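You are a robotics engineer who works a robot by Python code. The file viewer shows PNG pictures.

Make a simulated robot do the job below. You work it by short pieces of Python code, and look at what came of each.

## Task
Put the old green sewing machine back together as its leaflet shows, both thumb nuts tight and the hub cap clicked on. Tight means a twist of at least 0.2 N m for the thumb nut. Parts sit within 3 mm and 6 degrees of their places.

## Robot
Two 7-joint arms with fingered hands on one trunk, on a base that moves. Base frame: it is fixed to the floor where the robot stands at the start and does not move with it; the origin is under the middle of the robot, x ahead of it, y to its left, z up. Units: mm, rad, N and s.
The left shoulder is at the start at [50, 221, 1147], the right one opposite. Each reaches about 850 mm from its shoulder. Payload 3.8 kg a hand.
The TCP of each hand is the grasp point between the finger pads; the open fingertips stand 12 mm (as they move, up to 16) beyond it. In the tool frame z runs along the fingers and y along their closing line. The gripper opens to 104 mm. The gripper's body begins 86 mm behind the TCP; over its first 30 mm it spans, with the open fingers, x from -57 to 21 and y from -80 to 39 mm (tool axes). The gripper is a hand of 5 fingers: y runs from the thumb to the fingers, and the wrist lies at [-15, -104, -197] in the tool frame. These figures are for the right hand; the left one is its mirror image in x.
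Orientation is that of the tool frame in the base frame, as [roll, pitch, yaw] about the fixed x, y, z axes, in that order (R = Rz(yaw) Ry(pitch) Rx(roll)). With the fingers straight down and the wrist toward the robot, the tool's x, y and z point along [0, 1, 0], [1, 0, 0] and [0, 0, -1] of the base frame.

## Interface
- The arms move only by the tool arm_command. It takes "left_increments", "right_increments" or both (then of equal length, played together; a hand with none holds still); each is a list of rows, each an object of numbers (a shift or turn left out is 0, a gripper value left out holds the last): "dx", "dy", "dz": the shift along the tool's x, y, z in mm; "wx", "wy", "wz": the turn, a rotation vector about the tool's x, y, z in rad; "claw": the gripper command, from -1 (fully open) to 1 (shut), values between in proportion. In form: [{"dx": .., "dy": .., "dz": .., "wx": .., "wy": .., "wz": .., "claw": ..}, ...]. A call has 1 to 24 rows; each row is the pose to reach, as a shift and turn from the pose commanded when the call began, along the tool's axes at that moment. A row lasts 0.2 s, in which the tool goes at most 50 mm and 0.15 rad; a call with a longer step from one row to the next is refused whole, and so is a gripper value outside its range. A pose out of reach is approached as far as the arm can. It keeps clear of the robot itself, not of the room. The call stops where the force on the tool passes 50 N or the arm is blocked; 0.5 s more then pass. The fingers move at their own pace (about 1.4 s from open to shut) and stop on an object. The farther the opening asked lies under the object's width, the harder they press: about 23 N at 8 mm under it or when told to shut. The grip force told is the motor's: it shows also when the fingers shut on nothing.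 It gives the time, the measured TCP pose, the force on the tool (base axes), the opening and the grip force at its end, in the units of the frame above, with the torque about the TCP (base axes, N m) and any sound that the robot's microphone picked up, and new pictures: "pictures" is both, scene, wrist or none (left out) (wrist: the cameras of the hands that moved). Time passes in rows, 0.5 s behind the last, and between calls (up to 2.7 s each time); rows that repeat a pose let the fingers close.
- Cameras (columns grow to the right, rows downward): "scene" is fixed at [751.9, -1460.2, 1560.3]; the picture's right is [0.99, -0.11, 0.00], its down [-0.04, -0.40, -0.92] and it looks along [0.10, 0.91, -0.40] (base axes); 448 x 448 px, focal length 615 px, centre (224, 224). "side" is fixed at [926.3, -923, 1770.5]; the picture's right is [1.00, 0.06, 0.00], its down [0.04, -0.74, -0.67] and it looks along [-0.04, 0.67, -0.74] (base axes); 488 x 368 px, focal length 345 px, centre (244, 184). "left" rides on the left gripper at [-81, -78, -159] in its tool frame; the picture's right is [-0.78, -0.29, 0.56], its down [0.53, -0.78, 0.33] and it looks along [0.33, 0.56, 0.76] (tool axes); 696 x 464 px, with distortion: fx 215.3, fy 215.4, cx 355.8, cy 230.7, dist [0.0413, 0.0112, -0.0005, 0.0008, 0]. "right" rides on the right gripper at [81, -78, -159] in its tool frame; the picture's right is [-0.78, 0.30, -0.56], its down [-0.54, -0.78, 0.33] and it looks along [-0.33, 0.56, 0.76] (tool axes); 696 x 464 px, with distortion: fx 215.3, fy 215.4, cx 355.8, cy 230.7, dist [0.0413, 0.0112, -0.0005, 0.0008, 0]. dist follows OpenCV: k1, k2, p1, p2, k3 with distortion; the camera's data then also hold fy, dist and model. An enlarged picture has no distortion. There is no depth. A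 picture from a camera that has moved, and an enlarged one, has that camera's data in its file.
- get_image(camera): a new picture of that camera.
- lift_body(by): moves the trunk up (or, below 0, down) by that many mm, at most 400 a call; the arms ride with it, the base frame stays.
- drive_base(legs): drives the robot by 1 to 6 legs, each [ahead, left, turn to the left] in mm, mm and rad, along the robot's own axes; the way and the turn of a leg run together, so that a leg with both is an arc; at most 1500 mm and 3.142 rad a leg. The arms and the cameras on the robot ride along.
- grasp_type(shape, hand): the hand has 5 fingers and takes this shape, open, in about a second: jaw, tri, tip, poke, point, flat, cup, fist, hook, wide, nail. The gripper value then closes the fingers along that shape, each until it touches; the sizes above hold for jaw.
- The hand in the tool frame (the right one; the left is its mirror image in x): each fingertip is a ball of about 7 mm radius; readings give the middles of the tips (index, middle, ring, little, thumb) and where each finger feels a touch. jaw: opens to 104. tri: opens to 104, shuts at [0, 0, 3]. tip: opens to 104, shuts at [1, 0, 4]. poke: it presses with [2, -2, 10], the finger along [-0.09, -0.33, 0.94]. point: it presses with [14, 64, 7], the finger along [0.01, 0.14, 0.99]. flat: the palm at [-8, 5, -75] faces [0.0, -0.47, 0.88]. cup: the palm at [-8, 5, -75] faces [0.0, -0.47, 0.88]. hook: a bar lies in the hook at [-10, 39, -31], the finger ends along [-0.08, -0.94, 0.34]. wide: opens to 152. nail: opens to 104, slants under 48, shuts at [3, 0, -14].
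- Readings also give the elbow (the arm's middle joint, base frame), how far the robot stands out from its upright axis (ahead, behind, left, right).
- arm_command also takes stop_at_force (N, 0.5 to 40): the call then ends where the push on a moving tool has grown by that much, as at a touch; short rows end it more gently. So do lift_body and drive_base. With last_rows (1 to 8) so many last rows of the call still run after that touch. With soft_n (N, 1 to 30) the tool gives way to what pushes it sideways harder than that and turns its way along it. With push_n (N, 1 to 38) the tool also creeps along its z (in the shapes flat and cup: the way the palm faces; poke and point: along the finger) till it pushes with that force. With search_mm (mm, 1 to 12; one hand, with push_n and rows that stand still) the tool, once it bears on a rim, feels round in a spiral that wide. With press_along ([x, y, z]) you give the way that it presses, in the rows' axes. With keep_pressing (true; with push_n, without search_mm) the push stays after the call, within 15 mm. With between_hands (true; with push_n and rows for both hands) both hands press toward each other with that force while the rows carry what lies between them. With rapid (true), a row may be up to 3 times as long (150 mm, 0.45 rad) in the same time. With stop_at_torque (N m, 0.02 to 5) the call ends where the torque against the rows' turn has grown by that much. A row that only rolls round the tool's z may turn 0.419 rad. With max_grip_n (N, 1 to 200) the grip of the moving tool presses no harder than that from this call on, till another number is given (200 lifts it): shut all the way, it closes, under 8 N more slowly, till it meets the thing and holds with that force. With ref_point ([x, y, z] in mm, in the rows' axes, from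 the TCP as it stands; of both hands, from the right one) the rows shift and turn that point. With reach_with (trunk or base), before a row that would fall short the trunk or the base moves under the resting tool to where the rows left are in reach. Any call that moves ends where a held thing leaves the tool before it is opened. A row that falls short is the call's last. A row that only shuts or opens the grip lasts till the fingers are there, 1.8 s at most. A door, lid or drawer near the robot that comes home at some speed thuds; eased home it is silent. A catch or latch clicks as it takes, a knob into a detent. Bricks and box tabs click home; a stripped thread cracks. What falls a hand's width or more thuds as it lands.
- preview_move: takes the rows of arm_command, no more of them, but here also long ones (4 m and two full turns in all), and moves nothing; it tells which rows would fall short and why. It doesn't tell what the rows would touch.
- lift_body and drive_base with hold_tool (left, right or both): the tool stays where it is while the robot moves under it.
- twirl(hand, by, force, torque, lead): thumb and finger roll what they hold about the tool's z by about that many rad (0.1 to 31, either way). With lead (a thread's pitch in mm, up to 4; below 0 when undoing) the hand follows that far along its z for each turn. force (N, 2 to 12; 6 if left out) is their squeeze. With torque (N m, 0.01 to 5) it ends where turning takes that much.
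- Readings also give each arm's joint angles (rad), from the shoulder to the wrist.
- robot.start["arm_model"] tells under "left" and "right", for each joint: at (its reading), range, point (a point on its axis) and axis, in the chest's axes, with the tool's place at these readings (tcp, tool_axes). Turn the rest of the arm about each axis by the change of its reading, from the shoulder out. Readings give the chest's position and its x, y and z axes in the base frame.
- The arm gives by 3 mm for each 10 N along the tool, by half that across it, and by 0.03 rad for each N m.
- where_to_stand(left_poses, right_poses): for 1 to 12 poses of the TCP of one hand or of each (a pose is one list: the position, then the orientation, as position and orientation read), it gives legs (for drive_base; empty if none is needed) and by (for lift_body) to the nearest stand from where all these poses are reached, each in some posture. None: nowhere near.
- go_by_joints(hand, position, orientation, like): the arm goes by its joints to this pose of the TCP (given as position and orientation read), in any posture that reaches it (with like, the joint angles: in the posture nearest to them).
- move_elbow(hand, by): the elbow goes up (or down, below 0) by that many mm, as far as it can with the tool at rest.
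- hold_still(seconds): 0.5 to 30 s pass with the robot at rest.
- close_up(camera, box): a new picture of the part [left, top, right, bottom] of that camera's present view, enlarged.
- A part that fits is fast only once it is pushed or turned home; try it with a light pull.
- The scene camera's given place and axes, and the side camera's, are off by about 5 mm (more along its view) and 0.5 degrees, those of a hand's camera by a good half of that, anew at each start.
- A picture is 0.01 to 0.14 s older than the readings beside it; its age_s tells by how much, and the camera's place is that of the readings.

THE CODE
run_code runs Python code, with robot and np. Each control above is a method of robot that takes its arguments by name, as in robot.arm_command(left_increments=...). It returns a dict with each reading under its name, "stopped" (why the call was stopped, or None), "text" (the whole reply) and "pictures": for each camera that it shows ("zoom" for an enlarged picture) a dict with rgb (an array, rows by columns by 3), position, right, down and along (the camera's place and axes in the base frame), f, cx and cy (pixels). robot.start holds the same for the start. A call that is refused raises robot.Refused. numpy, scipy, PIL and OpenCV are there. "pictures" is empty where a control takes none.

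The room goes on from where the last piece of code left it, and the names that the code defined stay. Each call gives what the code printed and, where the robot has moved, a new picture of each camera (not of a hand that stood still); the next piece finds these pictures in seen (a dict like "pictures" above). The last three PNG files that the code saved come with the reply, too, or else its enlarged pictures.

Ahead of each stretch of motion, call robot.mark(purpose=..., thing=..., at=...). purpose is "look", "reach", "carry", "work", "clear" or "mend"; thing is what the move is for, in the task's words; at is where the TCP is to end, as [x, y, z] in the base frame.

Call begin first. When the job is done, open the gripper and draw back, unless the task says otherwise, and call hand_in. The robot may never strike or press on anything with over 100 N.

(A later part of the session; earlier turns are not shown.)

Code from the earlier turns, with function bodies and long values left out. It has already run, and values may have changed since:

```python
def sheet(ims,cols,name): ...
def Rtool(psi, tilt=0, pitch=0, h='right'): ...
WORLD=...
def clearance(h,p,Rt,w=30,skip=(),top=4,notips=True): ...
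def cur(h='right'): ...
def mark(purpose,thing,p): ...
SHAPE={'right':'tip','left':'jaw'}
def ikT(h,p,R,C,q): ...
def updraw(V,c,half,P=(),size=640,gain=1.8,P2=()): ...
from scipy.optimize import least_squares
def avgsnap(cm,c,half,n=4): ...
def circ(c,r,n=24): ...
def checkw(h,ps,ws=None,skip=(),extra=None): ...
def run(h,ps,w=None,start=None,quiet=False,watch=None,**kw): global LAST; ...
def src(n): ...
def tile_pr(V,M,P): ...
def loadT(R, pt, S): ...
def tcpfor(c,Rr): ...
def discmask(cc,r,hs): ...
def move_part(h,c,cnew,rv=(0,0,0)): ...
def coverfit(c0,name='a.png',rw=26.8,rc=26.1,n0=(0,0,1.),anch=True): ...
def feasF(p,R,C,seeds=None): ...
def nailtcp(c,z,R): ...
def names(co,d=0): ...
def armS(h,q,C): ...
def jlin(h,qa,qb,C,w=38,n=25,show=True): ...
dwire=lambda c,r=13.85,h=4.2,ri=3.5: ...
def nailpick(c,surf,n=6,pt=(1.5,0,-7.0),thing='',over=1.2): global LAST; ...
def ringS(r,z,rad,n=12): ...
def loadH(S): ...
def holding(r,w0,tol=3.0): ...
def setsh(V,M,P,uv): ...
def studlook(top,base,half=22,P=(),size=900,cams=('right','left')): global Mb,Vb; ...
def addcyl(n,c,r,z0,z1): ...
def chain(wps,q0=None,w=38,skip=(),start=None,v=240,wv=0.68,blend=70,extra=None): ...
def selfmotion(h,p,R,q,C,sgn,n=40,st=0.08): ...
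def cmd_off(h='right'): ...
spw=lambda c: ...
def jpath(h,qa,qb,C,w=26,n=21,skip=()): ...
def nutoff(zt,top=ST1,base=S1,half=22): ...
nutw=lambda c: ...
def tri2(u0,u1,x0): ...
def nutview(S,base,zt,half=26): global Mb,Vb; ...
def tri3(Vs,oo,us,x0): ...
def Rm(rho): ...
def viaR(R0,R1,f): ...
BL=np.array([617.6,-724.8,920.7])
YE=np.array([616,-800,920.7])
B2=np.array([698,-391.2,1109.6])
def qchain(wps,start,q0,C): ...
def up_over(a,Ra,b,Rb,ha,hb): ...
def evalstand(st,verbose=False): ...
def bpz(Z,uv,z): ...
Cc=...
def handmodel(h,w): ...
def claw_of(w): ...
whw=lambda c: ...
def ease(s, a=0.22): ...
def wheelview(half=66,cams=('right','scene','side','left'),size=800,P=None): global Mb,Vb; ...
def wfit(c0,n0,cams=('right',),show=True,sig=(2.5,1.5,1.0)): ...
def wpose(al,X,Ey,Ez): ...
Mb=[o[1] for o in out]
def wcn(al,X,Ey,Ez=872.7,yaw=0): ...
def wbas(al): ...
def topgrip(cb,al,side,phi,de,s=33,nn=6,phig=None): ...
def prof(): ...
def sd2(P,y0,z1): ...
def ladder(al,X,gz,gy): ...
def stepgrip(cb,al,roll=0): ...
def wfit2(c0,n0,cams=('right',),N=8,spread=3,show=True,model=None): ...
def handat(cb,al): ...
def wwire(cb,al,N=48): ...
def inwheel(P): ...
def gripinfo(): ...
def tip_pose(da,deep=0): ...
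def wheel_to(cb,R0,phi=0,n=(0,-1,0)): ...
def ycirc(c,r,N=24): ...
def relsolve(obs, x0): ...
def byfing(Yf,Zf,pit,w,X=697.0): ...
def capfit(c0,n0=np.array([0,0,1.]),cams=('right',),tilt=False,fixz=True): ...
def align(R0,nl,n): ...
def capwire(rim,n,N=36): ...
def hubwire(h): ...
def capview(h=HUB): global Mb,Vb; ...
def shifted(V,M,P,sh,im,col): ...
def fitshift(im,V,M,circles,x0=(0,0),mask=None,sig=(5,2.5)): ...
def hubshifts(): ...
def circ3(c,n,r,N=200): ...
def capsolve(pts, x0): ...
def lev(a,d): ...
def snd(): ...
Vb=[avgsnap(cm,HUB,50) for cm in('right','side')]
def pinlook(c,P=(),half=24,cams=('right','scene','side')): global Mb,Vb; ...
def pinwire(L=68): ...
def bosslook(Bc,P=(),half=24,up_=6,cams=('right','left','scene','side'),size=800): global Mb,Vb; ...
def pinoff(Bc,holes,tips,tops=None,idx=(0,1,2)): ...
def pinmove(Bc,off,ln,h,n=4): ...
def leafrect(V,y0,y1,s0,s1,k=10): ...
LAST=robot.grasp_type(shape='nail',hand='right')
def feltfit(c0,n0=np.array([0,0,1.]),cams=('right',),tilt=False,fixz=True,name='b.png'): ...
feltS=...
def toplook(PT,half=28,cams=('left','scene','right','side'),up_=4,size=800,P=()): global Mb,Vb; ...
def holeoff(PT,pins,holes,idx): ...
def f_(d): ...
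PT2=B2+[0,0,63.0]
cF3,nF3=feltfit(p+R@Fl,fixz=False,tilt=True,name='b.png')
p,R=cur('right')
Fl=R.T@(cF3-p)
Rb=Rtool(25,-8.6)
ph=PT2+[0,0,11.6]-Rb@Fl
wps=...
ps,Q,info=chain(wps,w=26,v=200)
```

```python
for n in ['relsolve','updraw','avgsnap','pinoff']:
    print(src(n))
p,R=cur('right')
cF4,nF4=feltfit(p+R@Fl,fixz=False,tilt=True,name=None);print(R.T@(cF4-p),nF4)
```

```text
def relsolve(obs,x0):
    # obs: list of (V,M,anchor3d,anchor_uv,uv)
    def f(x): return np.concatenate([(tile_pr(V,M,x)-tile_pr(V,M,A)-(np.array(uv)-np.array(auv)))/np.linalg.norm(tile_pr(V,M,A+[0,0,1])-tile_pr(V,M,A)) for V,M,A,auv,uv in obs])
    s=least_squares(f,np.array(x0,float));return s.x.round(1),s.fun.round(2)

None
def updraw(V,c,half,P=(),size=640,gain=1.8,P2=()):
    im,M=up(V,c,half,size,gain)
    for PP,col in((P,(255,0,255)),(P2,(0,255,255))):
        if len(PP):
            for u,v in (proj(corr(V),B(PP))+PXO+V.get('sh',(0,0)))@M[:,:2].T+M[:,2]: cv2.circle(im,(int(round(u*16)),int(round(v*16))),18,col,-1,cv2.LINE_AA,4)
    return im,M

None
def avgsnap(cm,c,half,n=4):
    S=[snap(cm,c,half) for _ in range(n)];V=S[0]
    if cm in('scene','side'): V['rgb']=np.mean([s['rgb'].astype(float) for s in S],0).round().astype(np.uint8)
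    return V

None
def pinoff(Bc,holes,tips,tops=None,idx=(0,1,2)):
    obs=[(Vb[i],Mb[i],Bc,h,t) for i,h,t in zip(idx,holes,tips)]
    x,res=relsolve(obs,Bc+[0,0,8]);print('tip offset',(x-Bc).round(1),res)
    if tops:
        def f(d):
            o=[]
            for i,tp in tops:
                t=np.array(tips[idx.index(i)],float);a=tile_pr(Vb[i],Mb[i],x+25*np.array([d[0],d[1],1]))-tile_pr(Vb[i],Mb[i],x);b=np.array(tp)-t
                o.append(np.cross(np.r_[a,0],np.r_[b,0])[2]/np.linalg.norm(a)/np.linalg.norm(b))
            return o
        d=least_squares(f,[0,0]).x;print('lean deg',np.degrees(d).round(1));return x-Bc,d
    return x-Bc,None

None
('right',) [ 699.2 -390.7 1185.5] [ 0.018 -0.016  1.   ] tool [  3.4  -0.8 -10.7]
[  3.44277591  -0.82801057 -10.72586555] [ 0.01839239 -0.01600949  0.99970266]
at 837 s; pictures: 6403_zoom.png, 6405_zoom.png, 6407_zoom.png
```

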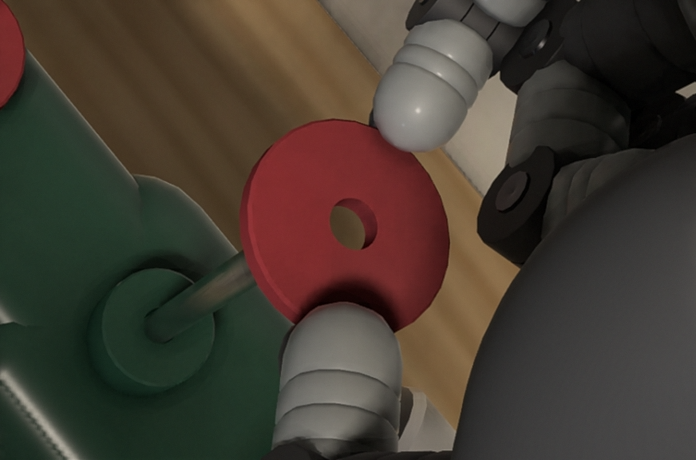

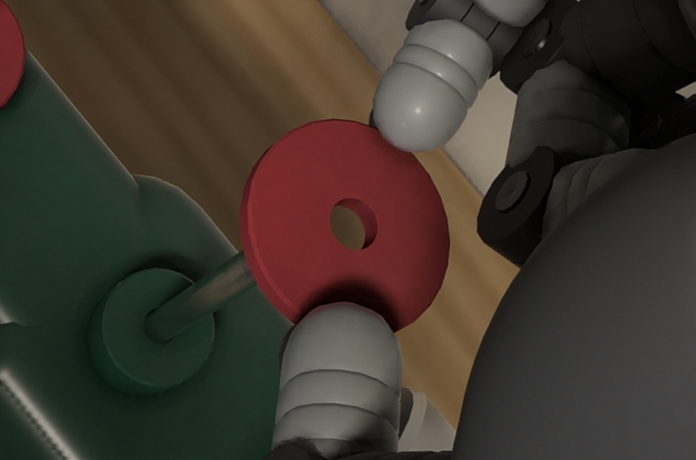

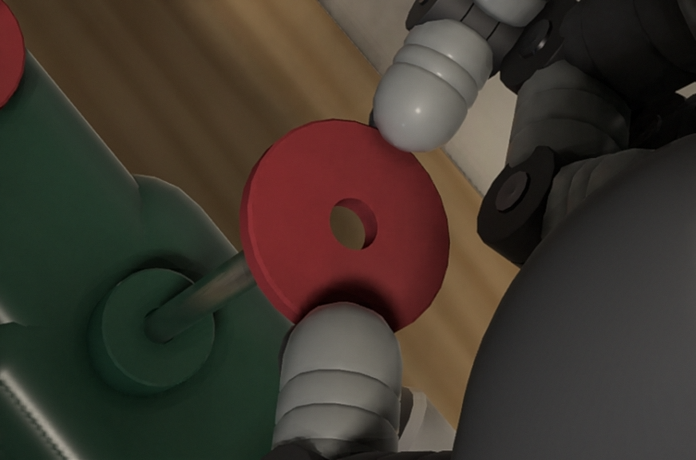

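```python
def linesolve(H,obs,x0):
    # obs: (idx, anchor3d, anchor_uv, kind, data): kind 'p' point or 'l' line through two pixels; returns the 3D point
    def f(x):
        o=[]
        for i,A,auv,kind,d in obs:
            V,M=Vb[i],Mb[i];u=tile_pr(V,M,x)-tile_pr(V,M,A)+np.array(auv,float)
            sc=max(np.linalg.norm(tile_pr(V,M,A+e)-tile_pr(V,M,A)) for e in np.eye(3))
            if kind=='p': o+=list((u-np.array(d))/sc)
            else:
                a,b=np.array(d,float);t=(b-a)/np.linalg.norm(b-a);o.append((t[0]*(u-a)[1]-t[1]*(u-a)[0])/sc)
        return o
    s=least_squares(f,np.array(x0,float));print('pin top - H',(s.x-H).round(1),np.round(s.fun,2));return s.x-H
H=cF4;Hb=H-[0,0,3.6]
d=linesolve(H,[(0,Hb,(387,362),'p',(368,500)),(2,H,(462,346),'l',((65,558),(240,435))),(3,H,(420,302),'l',((394,480),(406,800)))],PT2)
# bigger tiles for accuracy
c=PT2+[0,0,-25]
Vx=[avgsnap(cm,c,55) for cm in('left','right','side')]
sheet([updraw(V,c,45,P2=np.r_[circ(B2,3,10)[0],circ(PT2,3,10)[0]],size=800,gain=2.2)[0] for V in Vx],2,'a.png')
```

```text
pin top - H [ -1.7   3.6 -10.7] [-0.14  0.02  0.12  0.05]
at 837 s; pictures: a.png
```

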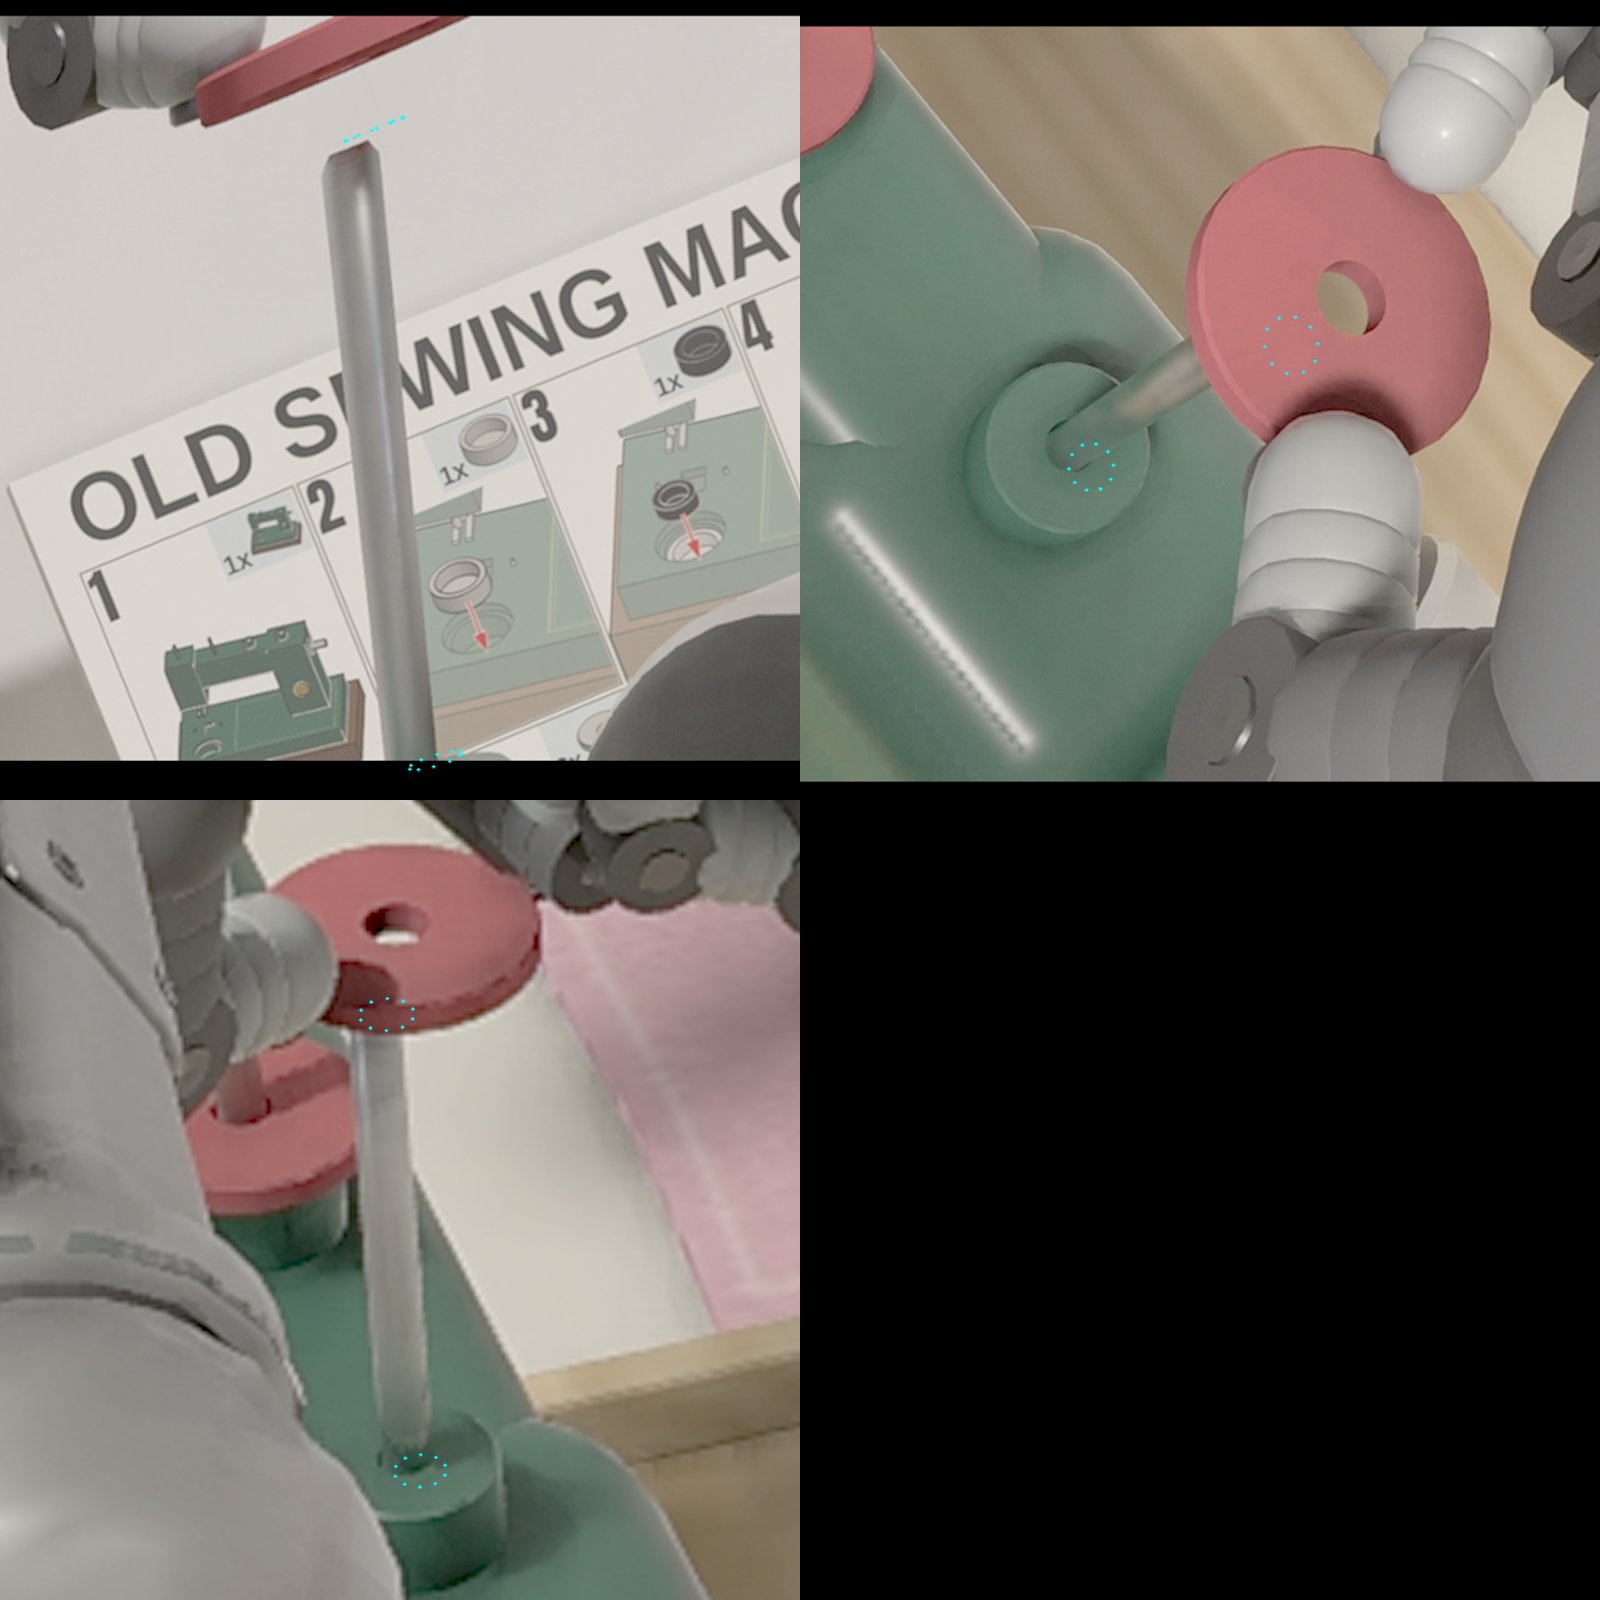

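```python
p,R=cur('right');dd=np.array([-1.7,3.6,-5.0])
mark('carry','red felt',p+dd)
r=run('right',[(p+dd*[0.7,0.7,0.4],R),(p+dd,R)],stop_at_force=2)
print((cur('right')[0]-p).round(1))
toplook(PT2,cams=('left','right','side'))
```

```text
t=838.4 stop=None right p=[ 697.83 -391.44 1170.73] ang=(24.72, -8.58, -0.25) F=[-0.6 -0.4  0.5] M=[-0.01  0.01 -0.01] open=24.7 grip=3.3 elbow=[ 544. -793. 1320.] q=[1.482, 0.667, -1.403, 1.925, 1.059, -1.239, 1.093]
   tips [2.6, 18.7, -12.9] [1.8, -22.1, -14.7] {'right_touch': [[-0.4, 13.8, -7.3], None, None, None, [0.9, -18.0, -7.1]], "right joints allow a turn about the tool's z of": [2.618, -3.316]}
   lag [ 0.8  0.3 -0.2]
[-2.8  0.6 -3.6]
at 838 s; pictures: scene, right, side, a.png
```

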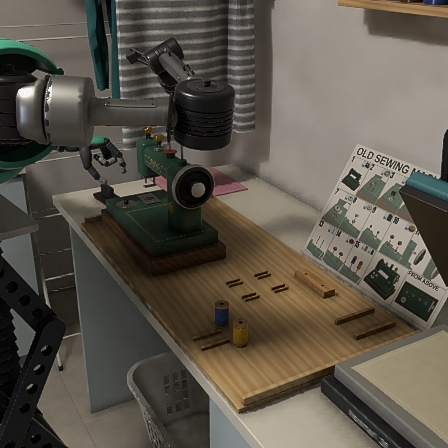

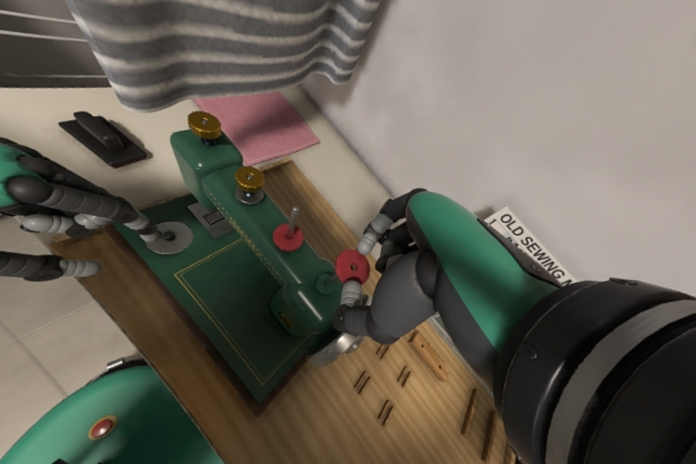

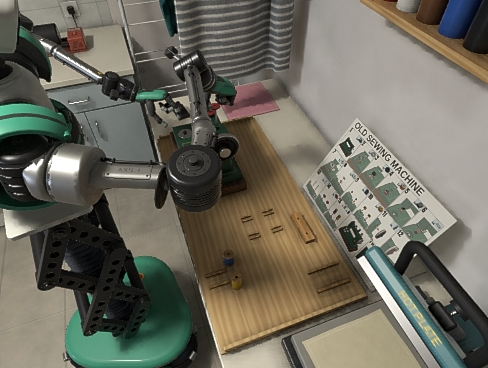

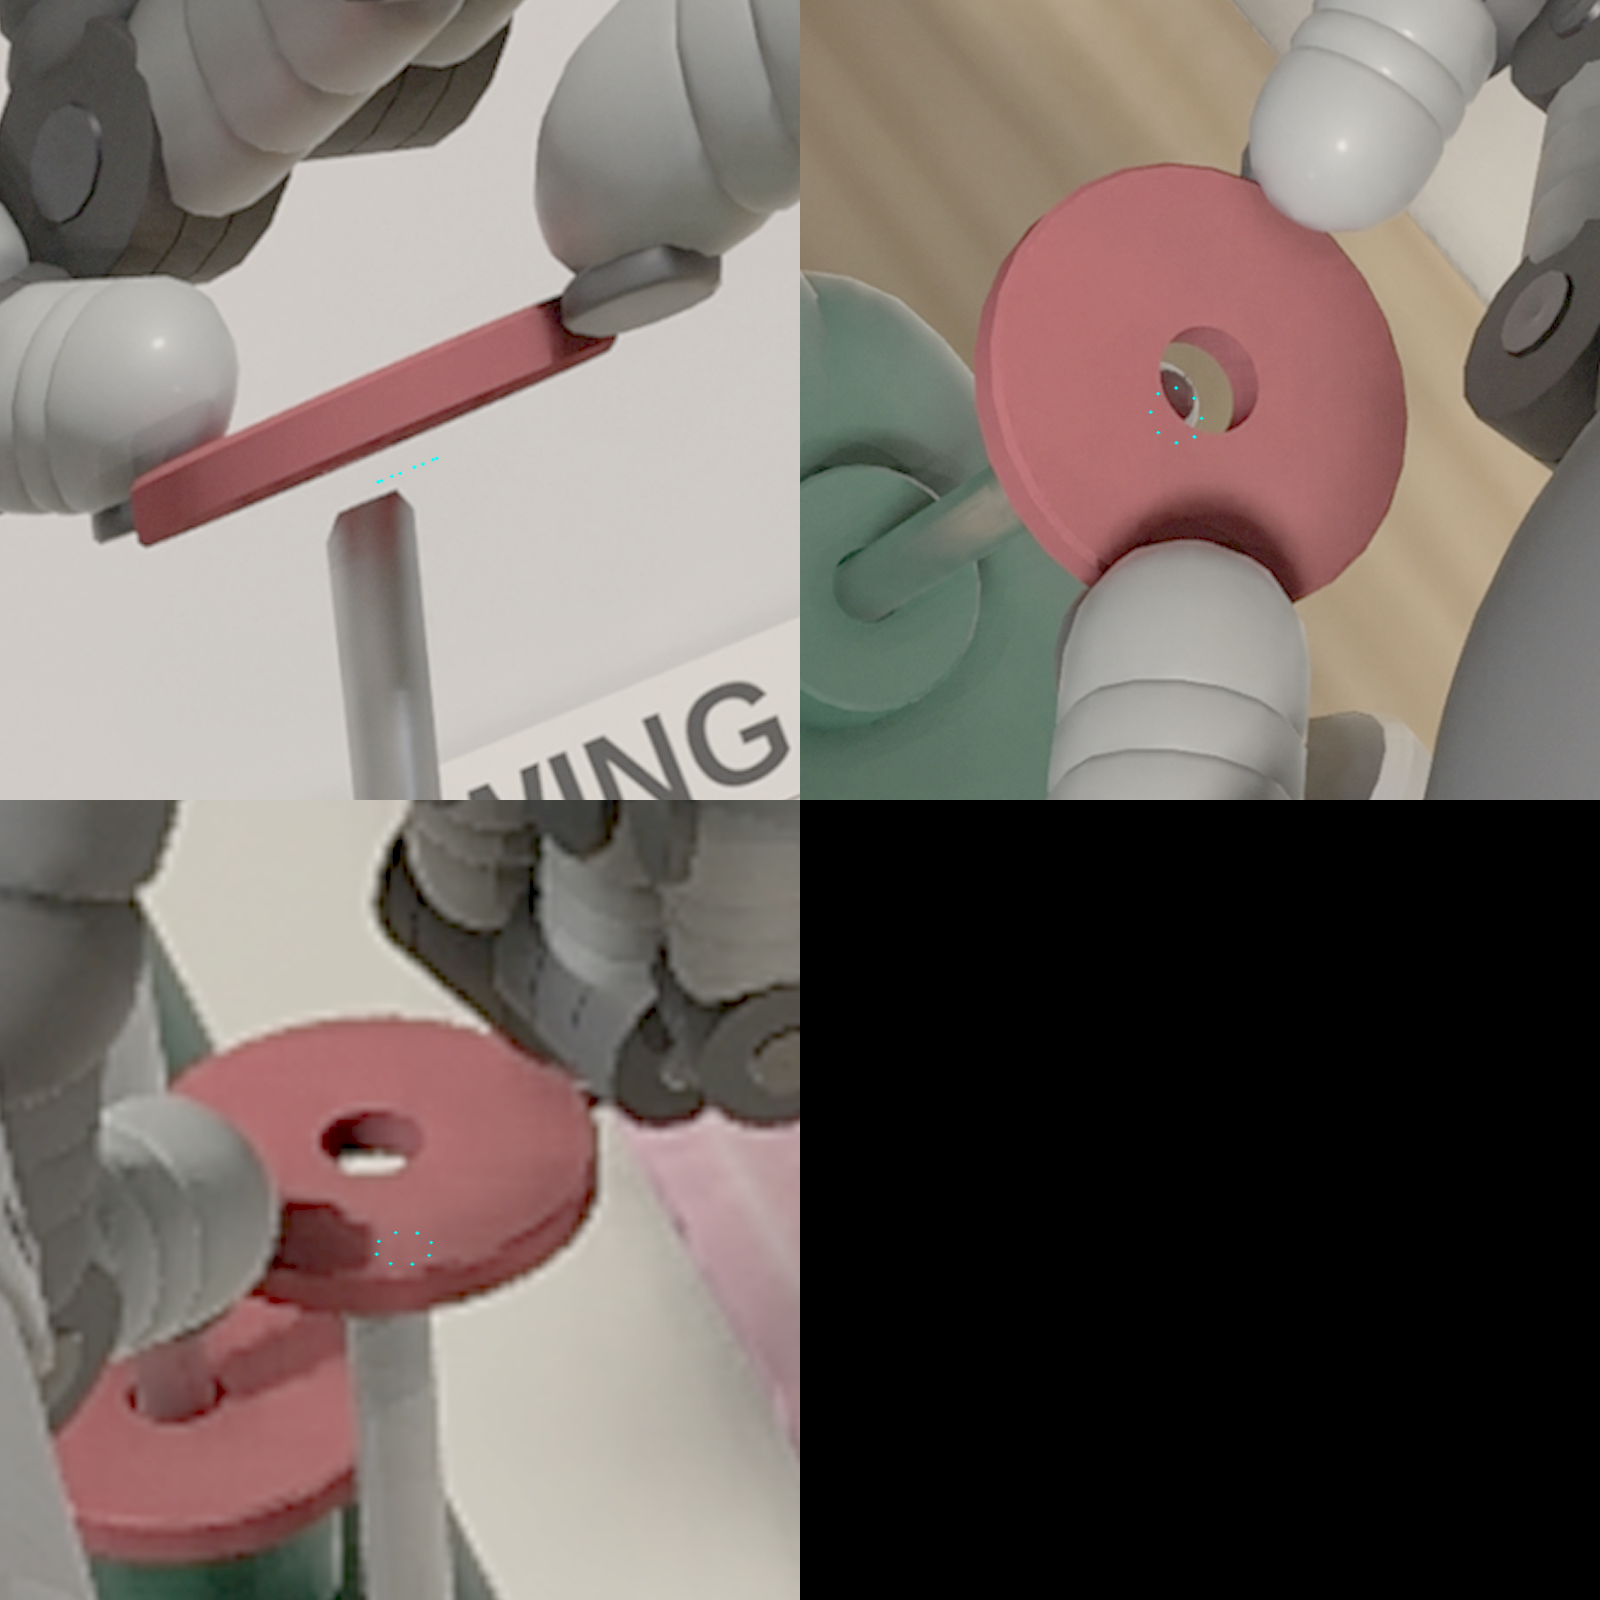

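```python
p,R=cur('right');H=p+R@(R.T@(cF4-np.array([700.66,-392.,1174.35])));Hb=H-[0,0,3.6];print(H)
d=linesolve(H,[(0,Hb,(381,444),'p',(368,501)),(1,H,(409,379),'l',((68,590),(205,492))),(2,H,(373,340),'l',((389,520),(404,800)))],PT2)
d=linesolve(H,[(0,Hb,(381,444),'p',(368,501)),(1,H,(409,379),'p',(358,393)),(2,H,(373,340),'l',((389,520),(404,800)))],PT2)
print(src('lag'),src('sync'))
```

```text
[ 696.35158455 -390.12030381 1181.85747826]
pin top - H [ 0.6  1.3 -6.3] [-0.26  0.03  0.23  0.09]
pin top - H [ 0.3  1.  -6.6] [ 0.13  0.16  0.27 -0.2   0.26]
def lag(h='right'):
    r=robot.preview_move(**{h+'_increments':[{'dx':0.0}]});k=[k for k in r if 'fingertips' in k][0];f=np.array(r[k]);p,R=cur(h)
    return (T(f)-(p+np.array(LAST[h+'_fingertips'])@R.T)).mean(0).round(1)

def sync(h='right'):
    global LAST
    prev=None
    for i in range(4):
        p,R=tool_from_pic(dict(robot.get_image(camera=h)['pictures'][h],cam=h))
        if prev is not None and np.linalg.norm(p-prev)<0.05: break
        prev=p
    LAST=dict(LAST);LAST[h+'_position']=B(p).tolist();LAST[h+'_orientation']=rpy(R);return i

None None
at 838 s; pictures: none, as the robot has not moved
```

```python
p,R=cur('right');dd=np.array([0.1,0.95,0])
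mark('carry','red felt',p+dd+[0,0,-13])
r=run('right',[(p+dd+[0,0,-z],R) for z in(1,3,6,9.5,13)],stop_at_force=1.8)
print((cur('right')[0]-p).round(1))
toplook(PT2,cams=('left','right','side'))
```

```text
t=839.8 stop=None right p=[ 698.56 -388.51 1156.43] ang=(24.76, -8.6, -0.17) F=[0.1 0.6 0.3] M=[ 0.01  0.02 -0.02] open=24.7 grip=3.2 elbow=[ 547. -794. 1319.] q=[1.459, 0.663, -1.415, 1.922, 1.031, -1.222, 1.1]
   tips [2.6, 18.7, -12.9] [1.8, -22.1, -14.7] {'right_touch': [[-0.3, 13.7, -6.7], None, None, None, [1.2, -16.8, -7.1]], "right joints allow a turn about the tool's z of": [2.443, -3.316]}
   lag [ 0.5 -1.7  1. ]
[  0.7   2.9 -14.3]
at 840 s; pictures: scene, right, side, a.png
```

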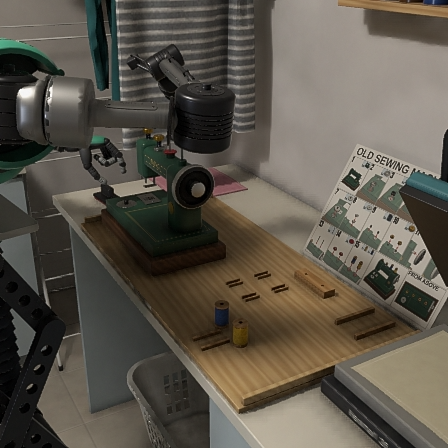

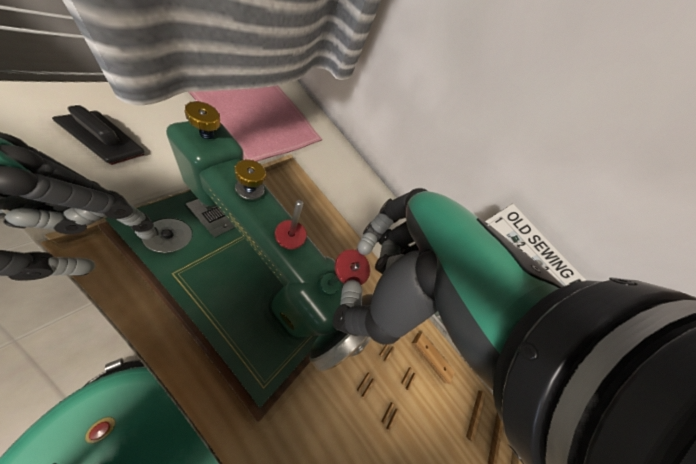

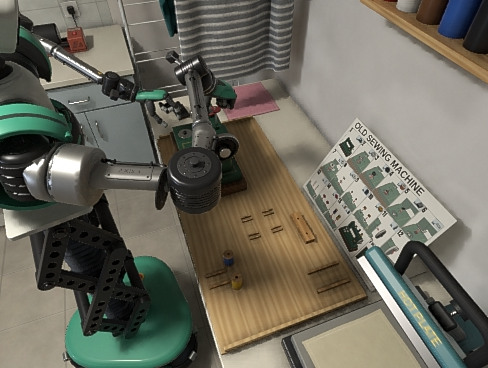

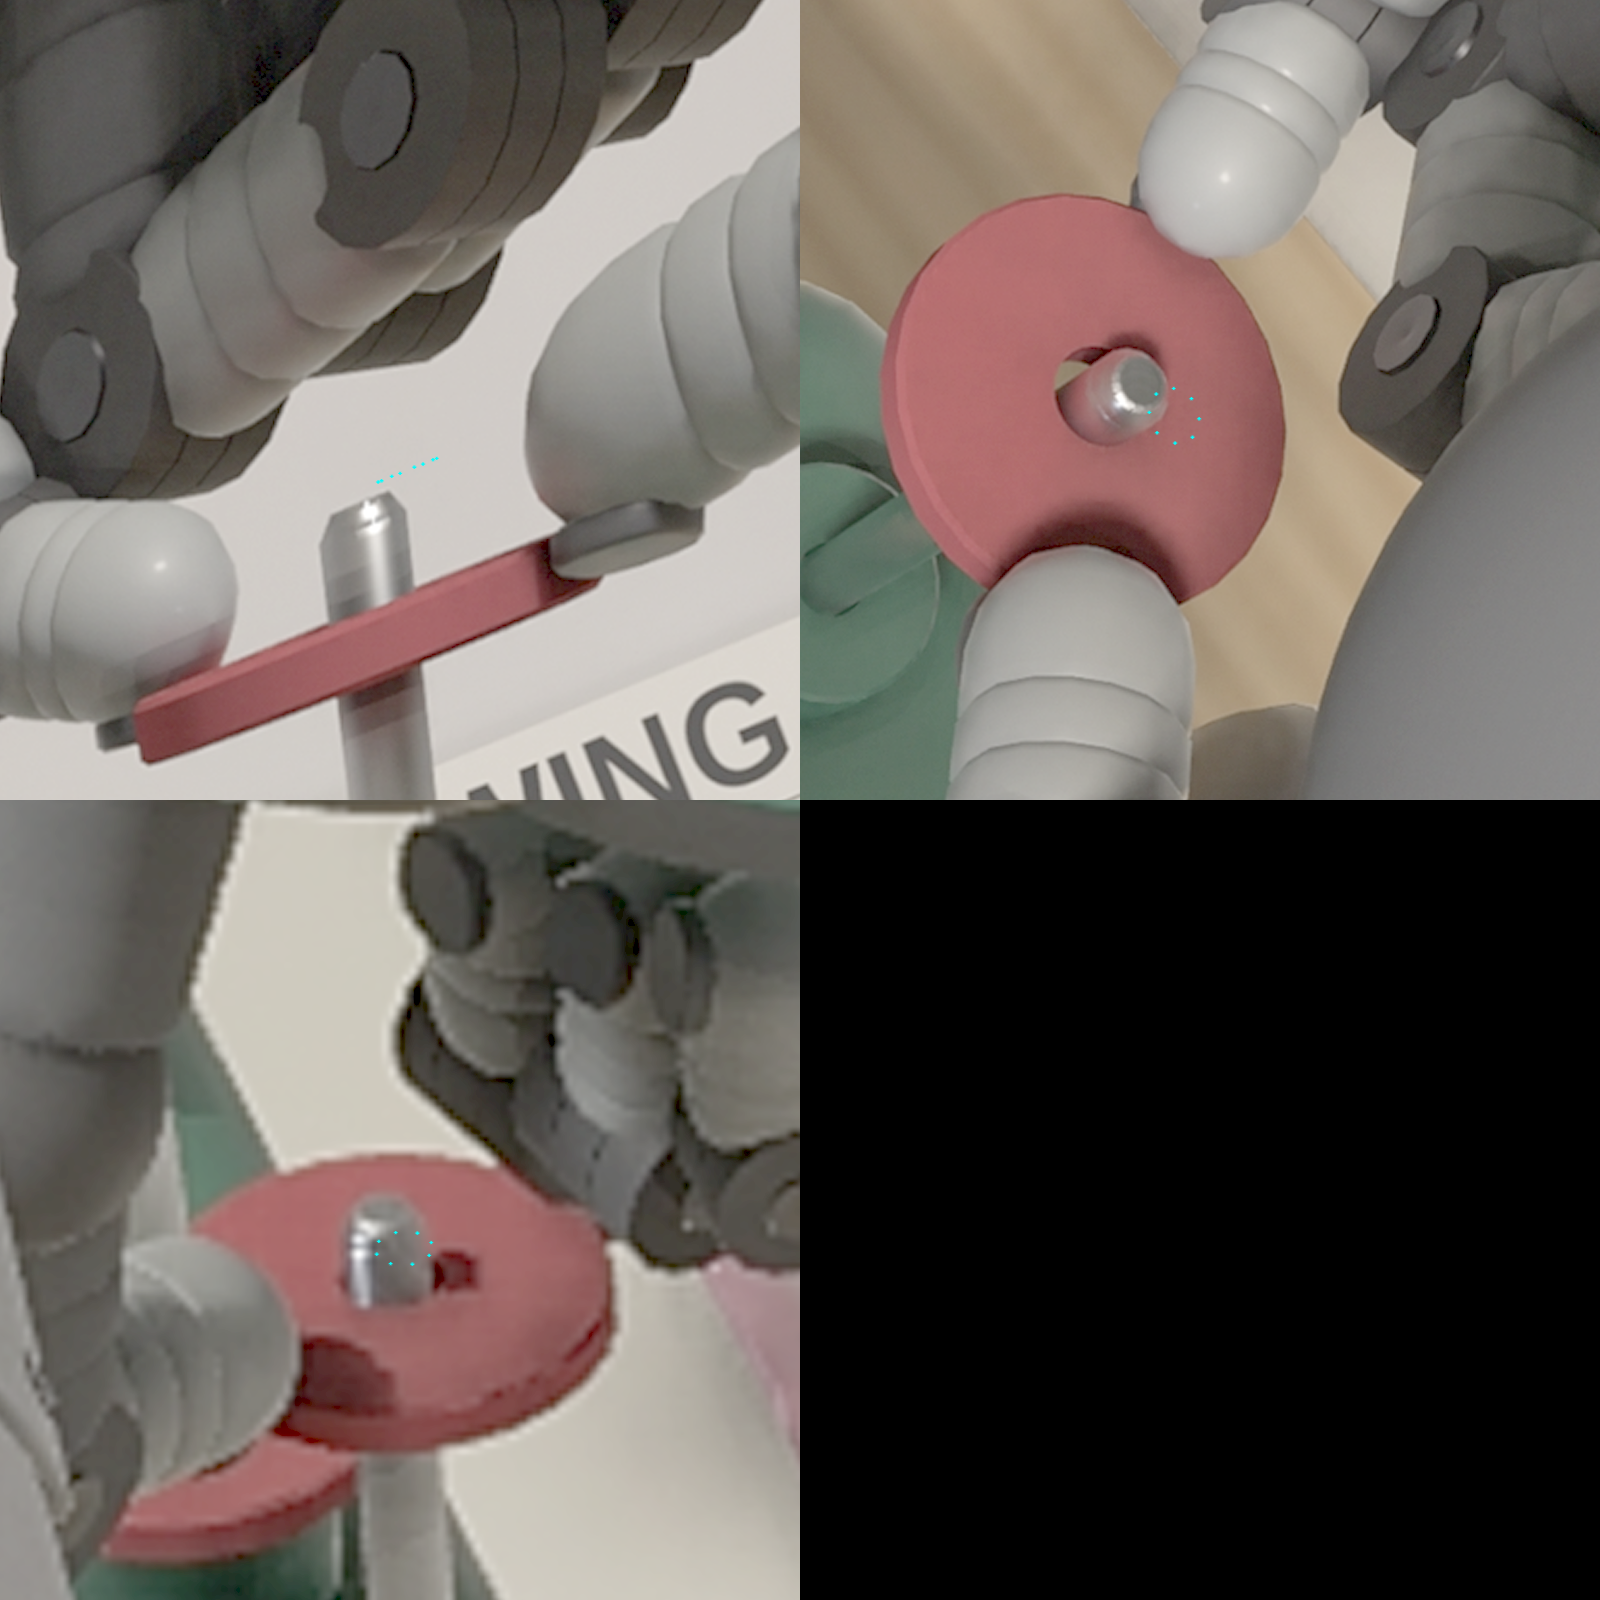

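```python
p,R=cur('right');dd=np.array([0.0,-1.3,0])
mark('carry','red felt',p+dd+[0,0,-50])
r=run('right',[(p+dd*min(1,z/4)+[0,0,-z],R) for z in(4,9,14,19,24,29,34,39,43,47,50)],stop_at_force=2.0)
print((cur('right')[0]-p).round(1))
bosslook(B2,half=30,up_=10)
```

```text
t=842.5 stop=None right p=[ 698.05 -389.94 1105.17] ang=(24.84, -8.51, -0.2) F=[-0.8 -0.1  0.6] M=[0.02 0.01 0.  ] open=24.7 grip=3.0 elbow=[ 541. -798. 1294.] q=[1.367, 0.67, -1.463, 1.918, 0.918, -1.148, 1.126]
   tips [2.6, 18.7, -12.9] [1.8, -22.1, -14.7] {'right_touch': [[-0.1, 14.2, -7.3], None, None, None, [1.0, -16.8, -7.0]], "right joints allow a turn about the tool's z of": [2.443, -3.316]}
   lag [ 0.5 -1.4  2.2]
[ -0.5  -1.4 -51.3]
at 843 s; pictures: scene, right, side, a.png
```

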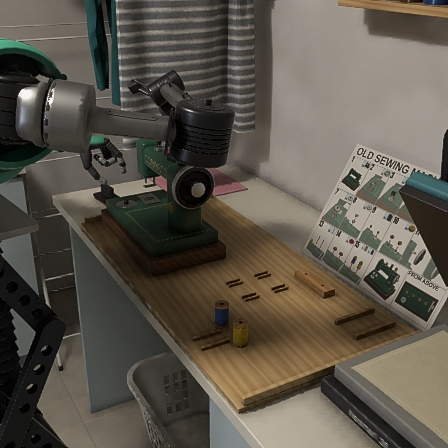

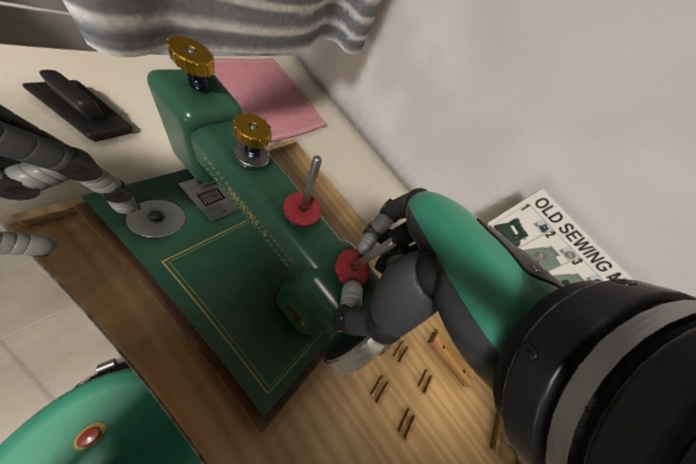

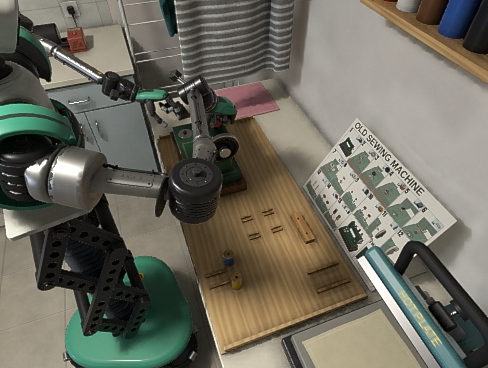

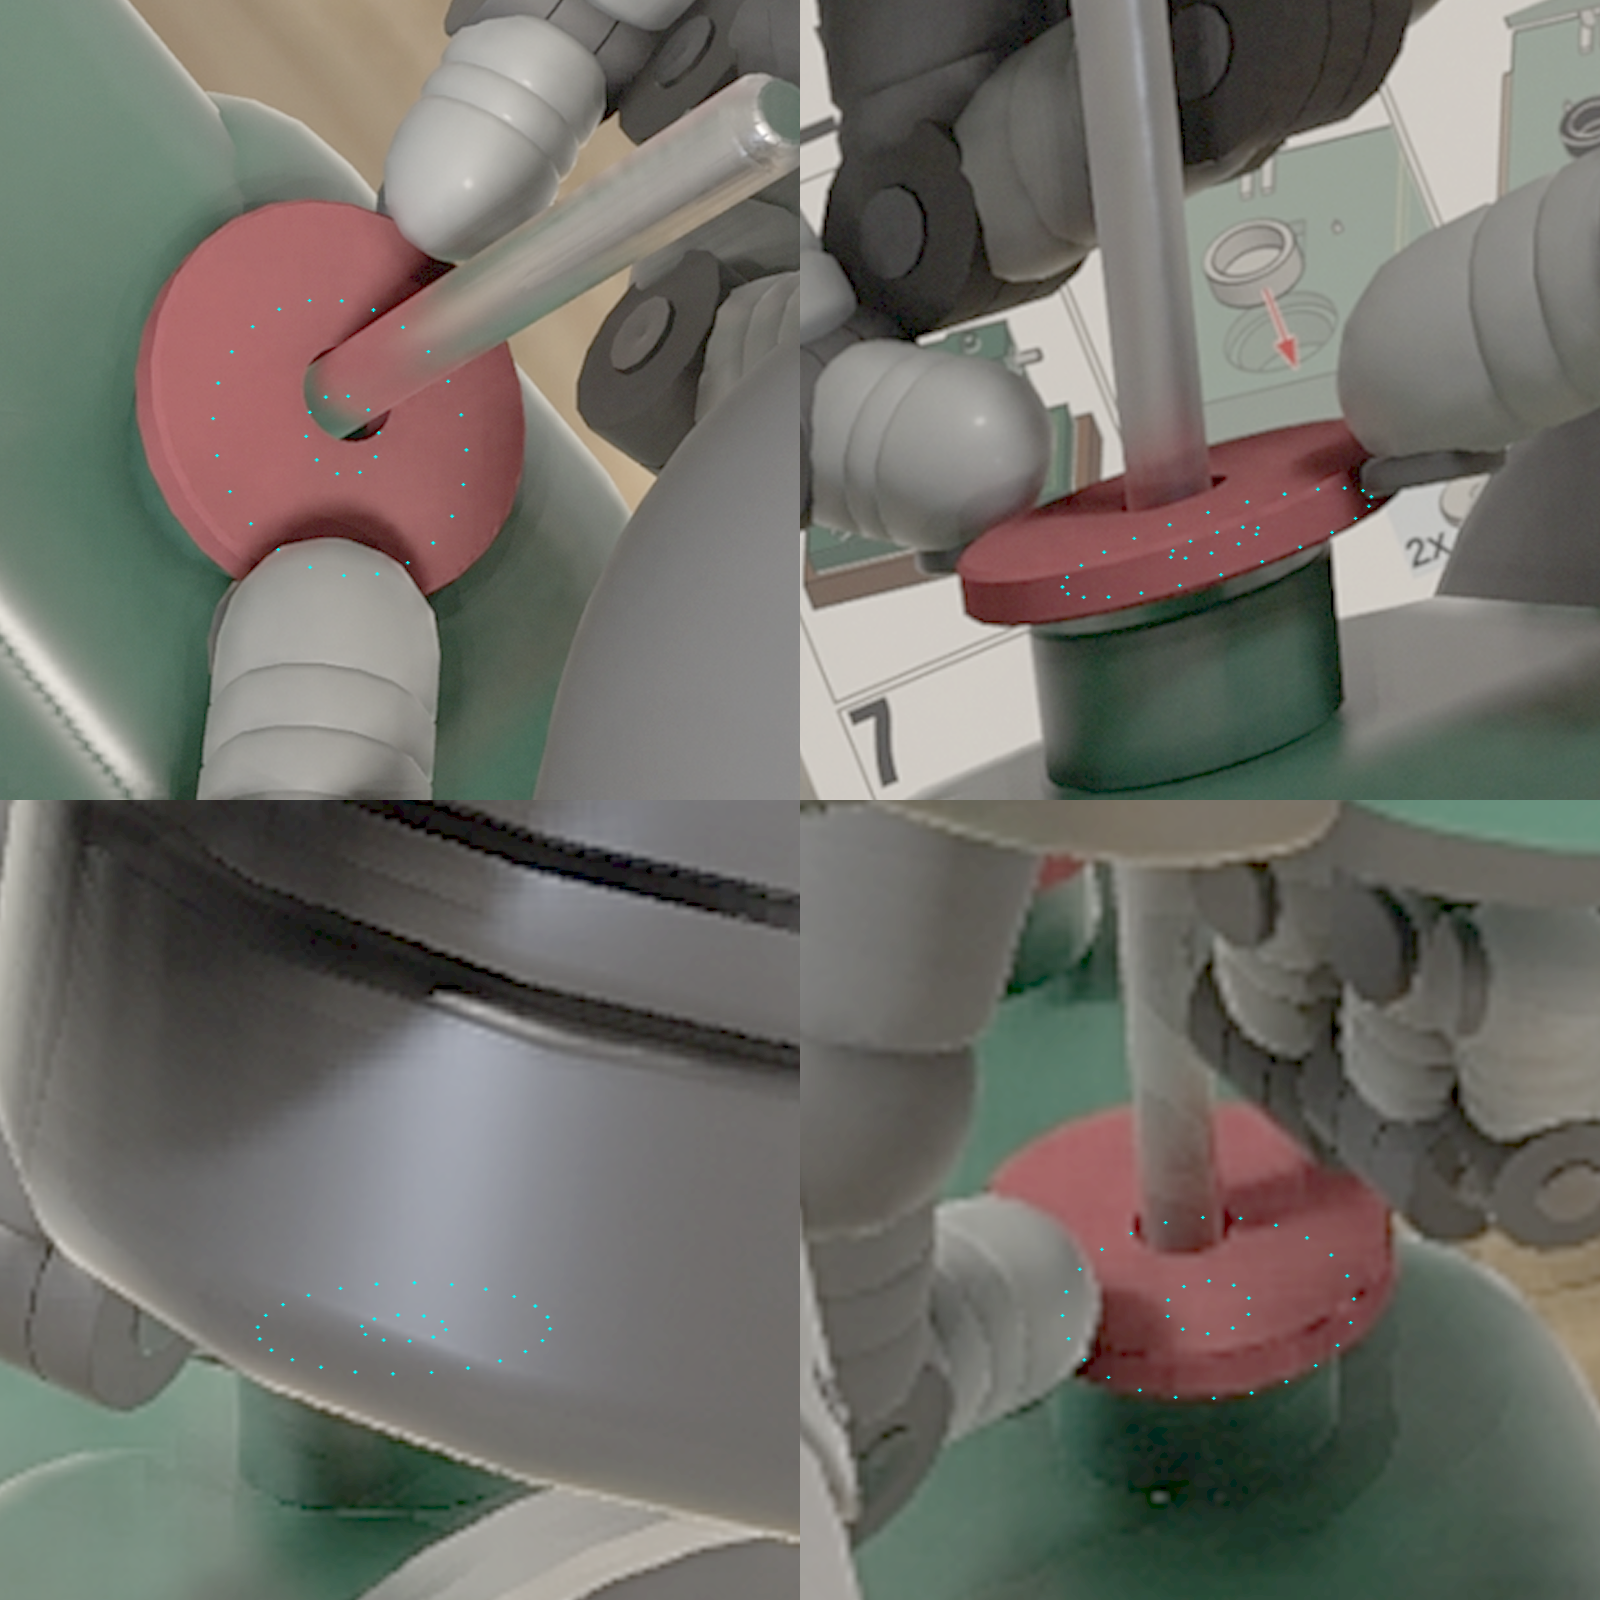

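```python
for k in ['feltB','pinL','pinR','knob']:
    print(k,WORLD[k])
WORLD.pop('feltB',None);addcyl('felt2',B2,16,1109.6,1113.4)
print(WORLD['blue'],WORLD['yellow'])
SHAPE['right']='tri'
q0=np.array(LAST['right_joint angles'])
for nm_,S in(('blue',BL),('yellow',YE)):
  for psi in(0,15,30,45):
    Rg=Rtool(psi,0);pg=S+[0,0,-10]
    o=ikT('right',pg,Rg,Cc) if False else None
    ps_,Q_,inf=chain([(cur('right')[0]+[0,0,80],cur('right')[1]),(np.array([720,-560,1190.]),Rtool(20,-4)),(S+[10,10,120],Rg),(S+[0,0,40],Rg)],w=50)
    print(nm_,psi,{k:inf[k] for k in('err','m','dq','q6min','arm','end')},clearance('right',pg,Rg,50,(nm_,),top=2),clearance('right',S+[0,0,30],Rg,104,(),top=2))
SHAPE['right']='nail'
Vs=[avgsnap(cm,(BL+YE)/2+[0,0,-24],70) for cm in('scene','side','right')]
P=np.concatenate([circ(S,r_,24)[0] for S in(BL,YE) for r_ in(14.3,4)])
sheet([updraw(V,(BL+YE)/2+[0,0,-24],65,P2=P,size=800,gain=2.2)[0] for V in Vs],2,'a.png')
```

```text
feltB ([882.5, -775, 870], [914.5, -743, 876.7], 3.3500000000000227)
pinL ([687, -167.8, 940], [691, -163.8, 948.3], 1)
pinR ([687, -220, 940], [691, -216, 948.3], 1)
knob ([619, -197.5, 942.7], [630.5, -186, 953], 0)
(array([ 601.8, -740. ,  862.3]), array([ 630.8, -711. ,  921.3]), 5) (array([ 599.8, -815. ,  862.3]), array([ 628.8, -786. ,  921.3]), 5)
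blue 0 {'err': 0.1, 'm': 0.11, 'dq': 0.17, 'q6min': 0.84, 'arm': (137, 'pin2'), 'end': [1.03, 1.57, -1.73, 2.28, 0.3, -0.84, 1.48]} [('little/yellow', 32.0), ('ring/yellow', 40.6)] [('tips/blue', 45.0), ('thumb/blue', 54.5)]
blue 15 {'err': 0.1, 'm': 0.15, 'dq': 0.17, 'q6min': 0.6, 'arm': (137, 'pin2'), 'end': [1.05, 1.62, -1.74, 2.24, 0.41, -0.6, 1.16]} [('little/yellow', 37.6), ('index/board', 43.0)] [('tips/blue', 43.6), ('thumb/blue', 53.5)]
blue 30 {'err': 0.1, 'm': 0.21, 'dq': 0.14, 'q6min': 0.42, 'arm': (137, 'pin2'), 'end': [1.06, 1.64, -1.73, 2.17, 0.74, -0.42, 0.64]} [('tips/yellow', 39.0), ('thumb/yellow', 39.8)] [('tips/blue', 42.1), ('tips/yellow', 49.1)]
blue 45 {'err': 0.1, 'm': 0.27, 'dq': 0.25, 'q6min': 0.36, 'arm': (137, 'pin2'), 'end': [1.05, 1.63, -1.69, 2.09, 1.35, -0.36, -0.15]} [('tips/yellow', 30.4), ('thumb/yellow', 30.5)] [('tips/yellow', 36.7), ('tips/blue', 41.7)]
yellow 0 {'err': 0.1, 'm': 0.16, 'dq': 0.16, 'q6min': 0.61, 'arm': (137, 'pin2'), 'end': [1.11, 1.75, -1.82, 2.2, 0.38, -0.61, 1.33]} [('index/board', 43.0), ('thumb/board', 47.6)] [('tips/yellow', 44.7), ('thumb/yellow', 54.2)]
yellow 15 {'err': 0.1, 'm': 0.21, 'dq': 0.14, 'q6min': 0.4, 'arm': (137, 'pin2'), 'end': [1.14, 1.78, -1.84, 2.14, 0.64, -0.4, 0.86]} [('index/board', 43.0), ('index/blue', 47.3)] [('tips/yellow', 43.3), ('thumb/yellow', 53.3)]
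yellow 30 {'err': 0.1, 'm': 0.26, 'dq': 0.2, 'q6min': 0.29, 'arm': (137, 'pin2'), 'end': [1.08, 1.77, -1.76, 2.05, 1.28, -0.29, 0.03]} [('index/blue', 37.5), ('tips/blue', 37.5)] [('tips/yellow', 41.9), ('tips/blue', 50.4)]
yellow 45 {'err': 0.1, 'm': 0.3, 'dq': 0.32, 'q6min': 0.38, 'arm': (137, 'pin2'), 'end': [1.14, 1.74, -1.78, 1.96, 1.93, -0.38, -0.8]} [('index/blue', 28.0), ('tips/blue', 28.0)] [('tips/blue', 37.8), ('tips/yellow', 41.6)]
at 843 s; pictures: a.png
```

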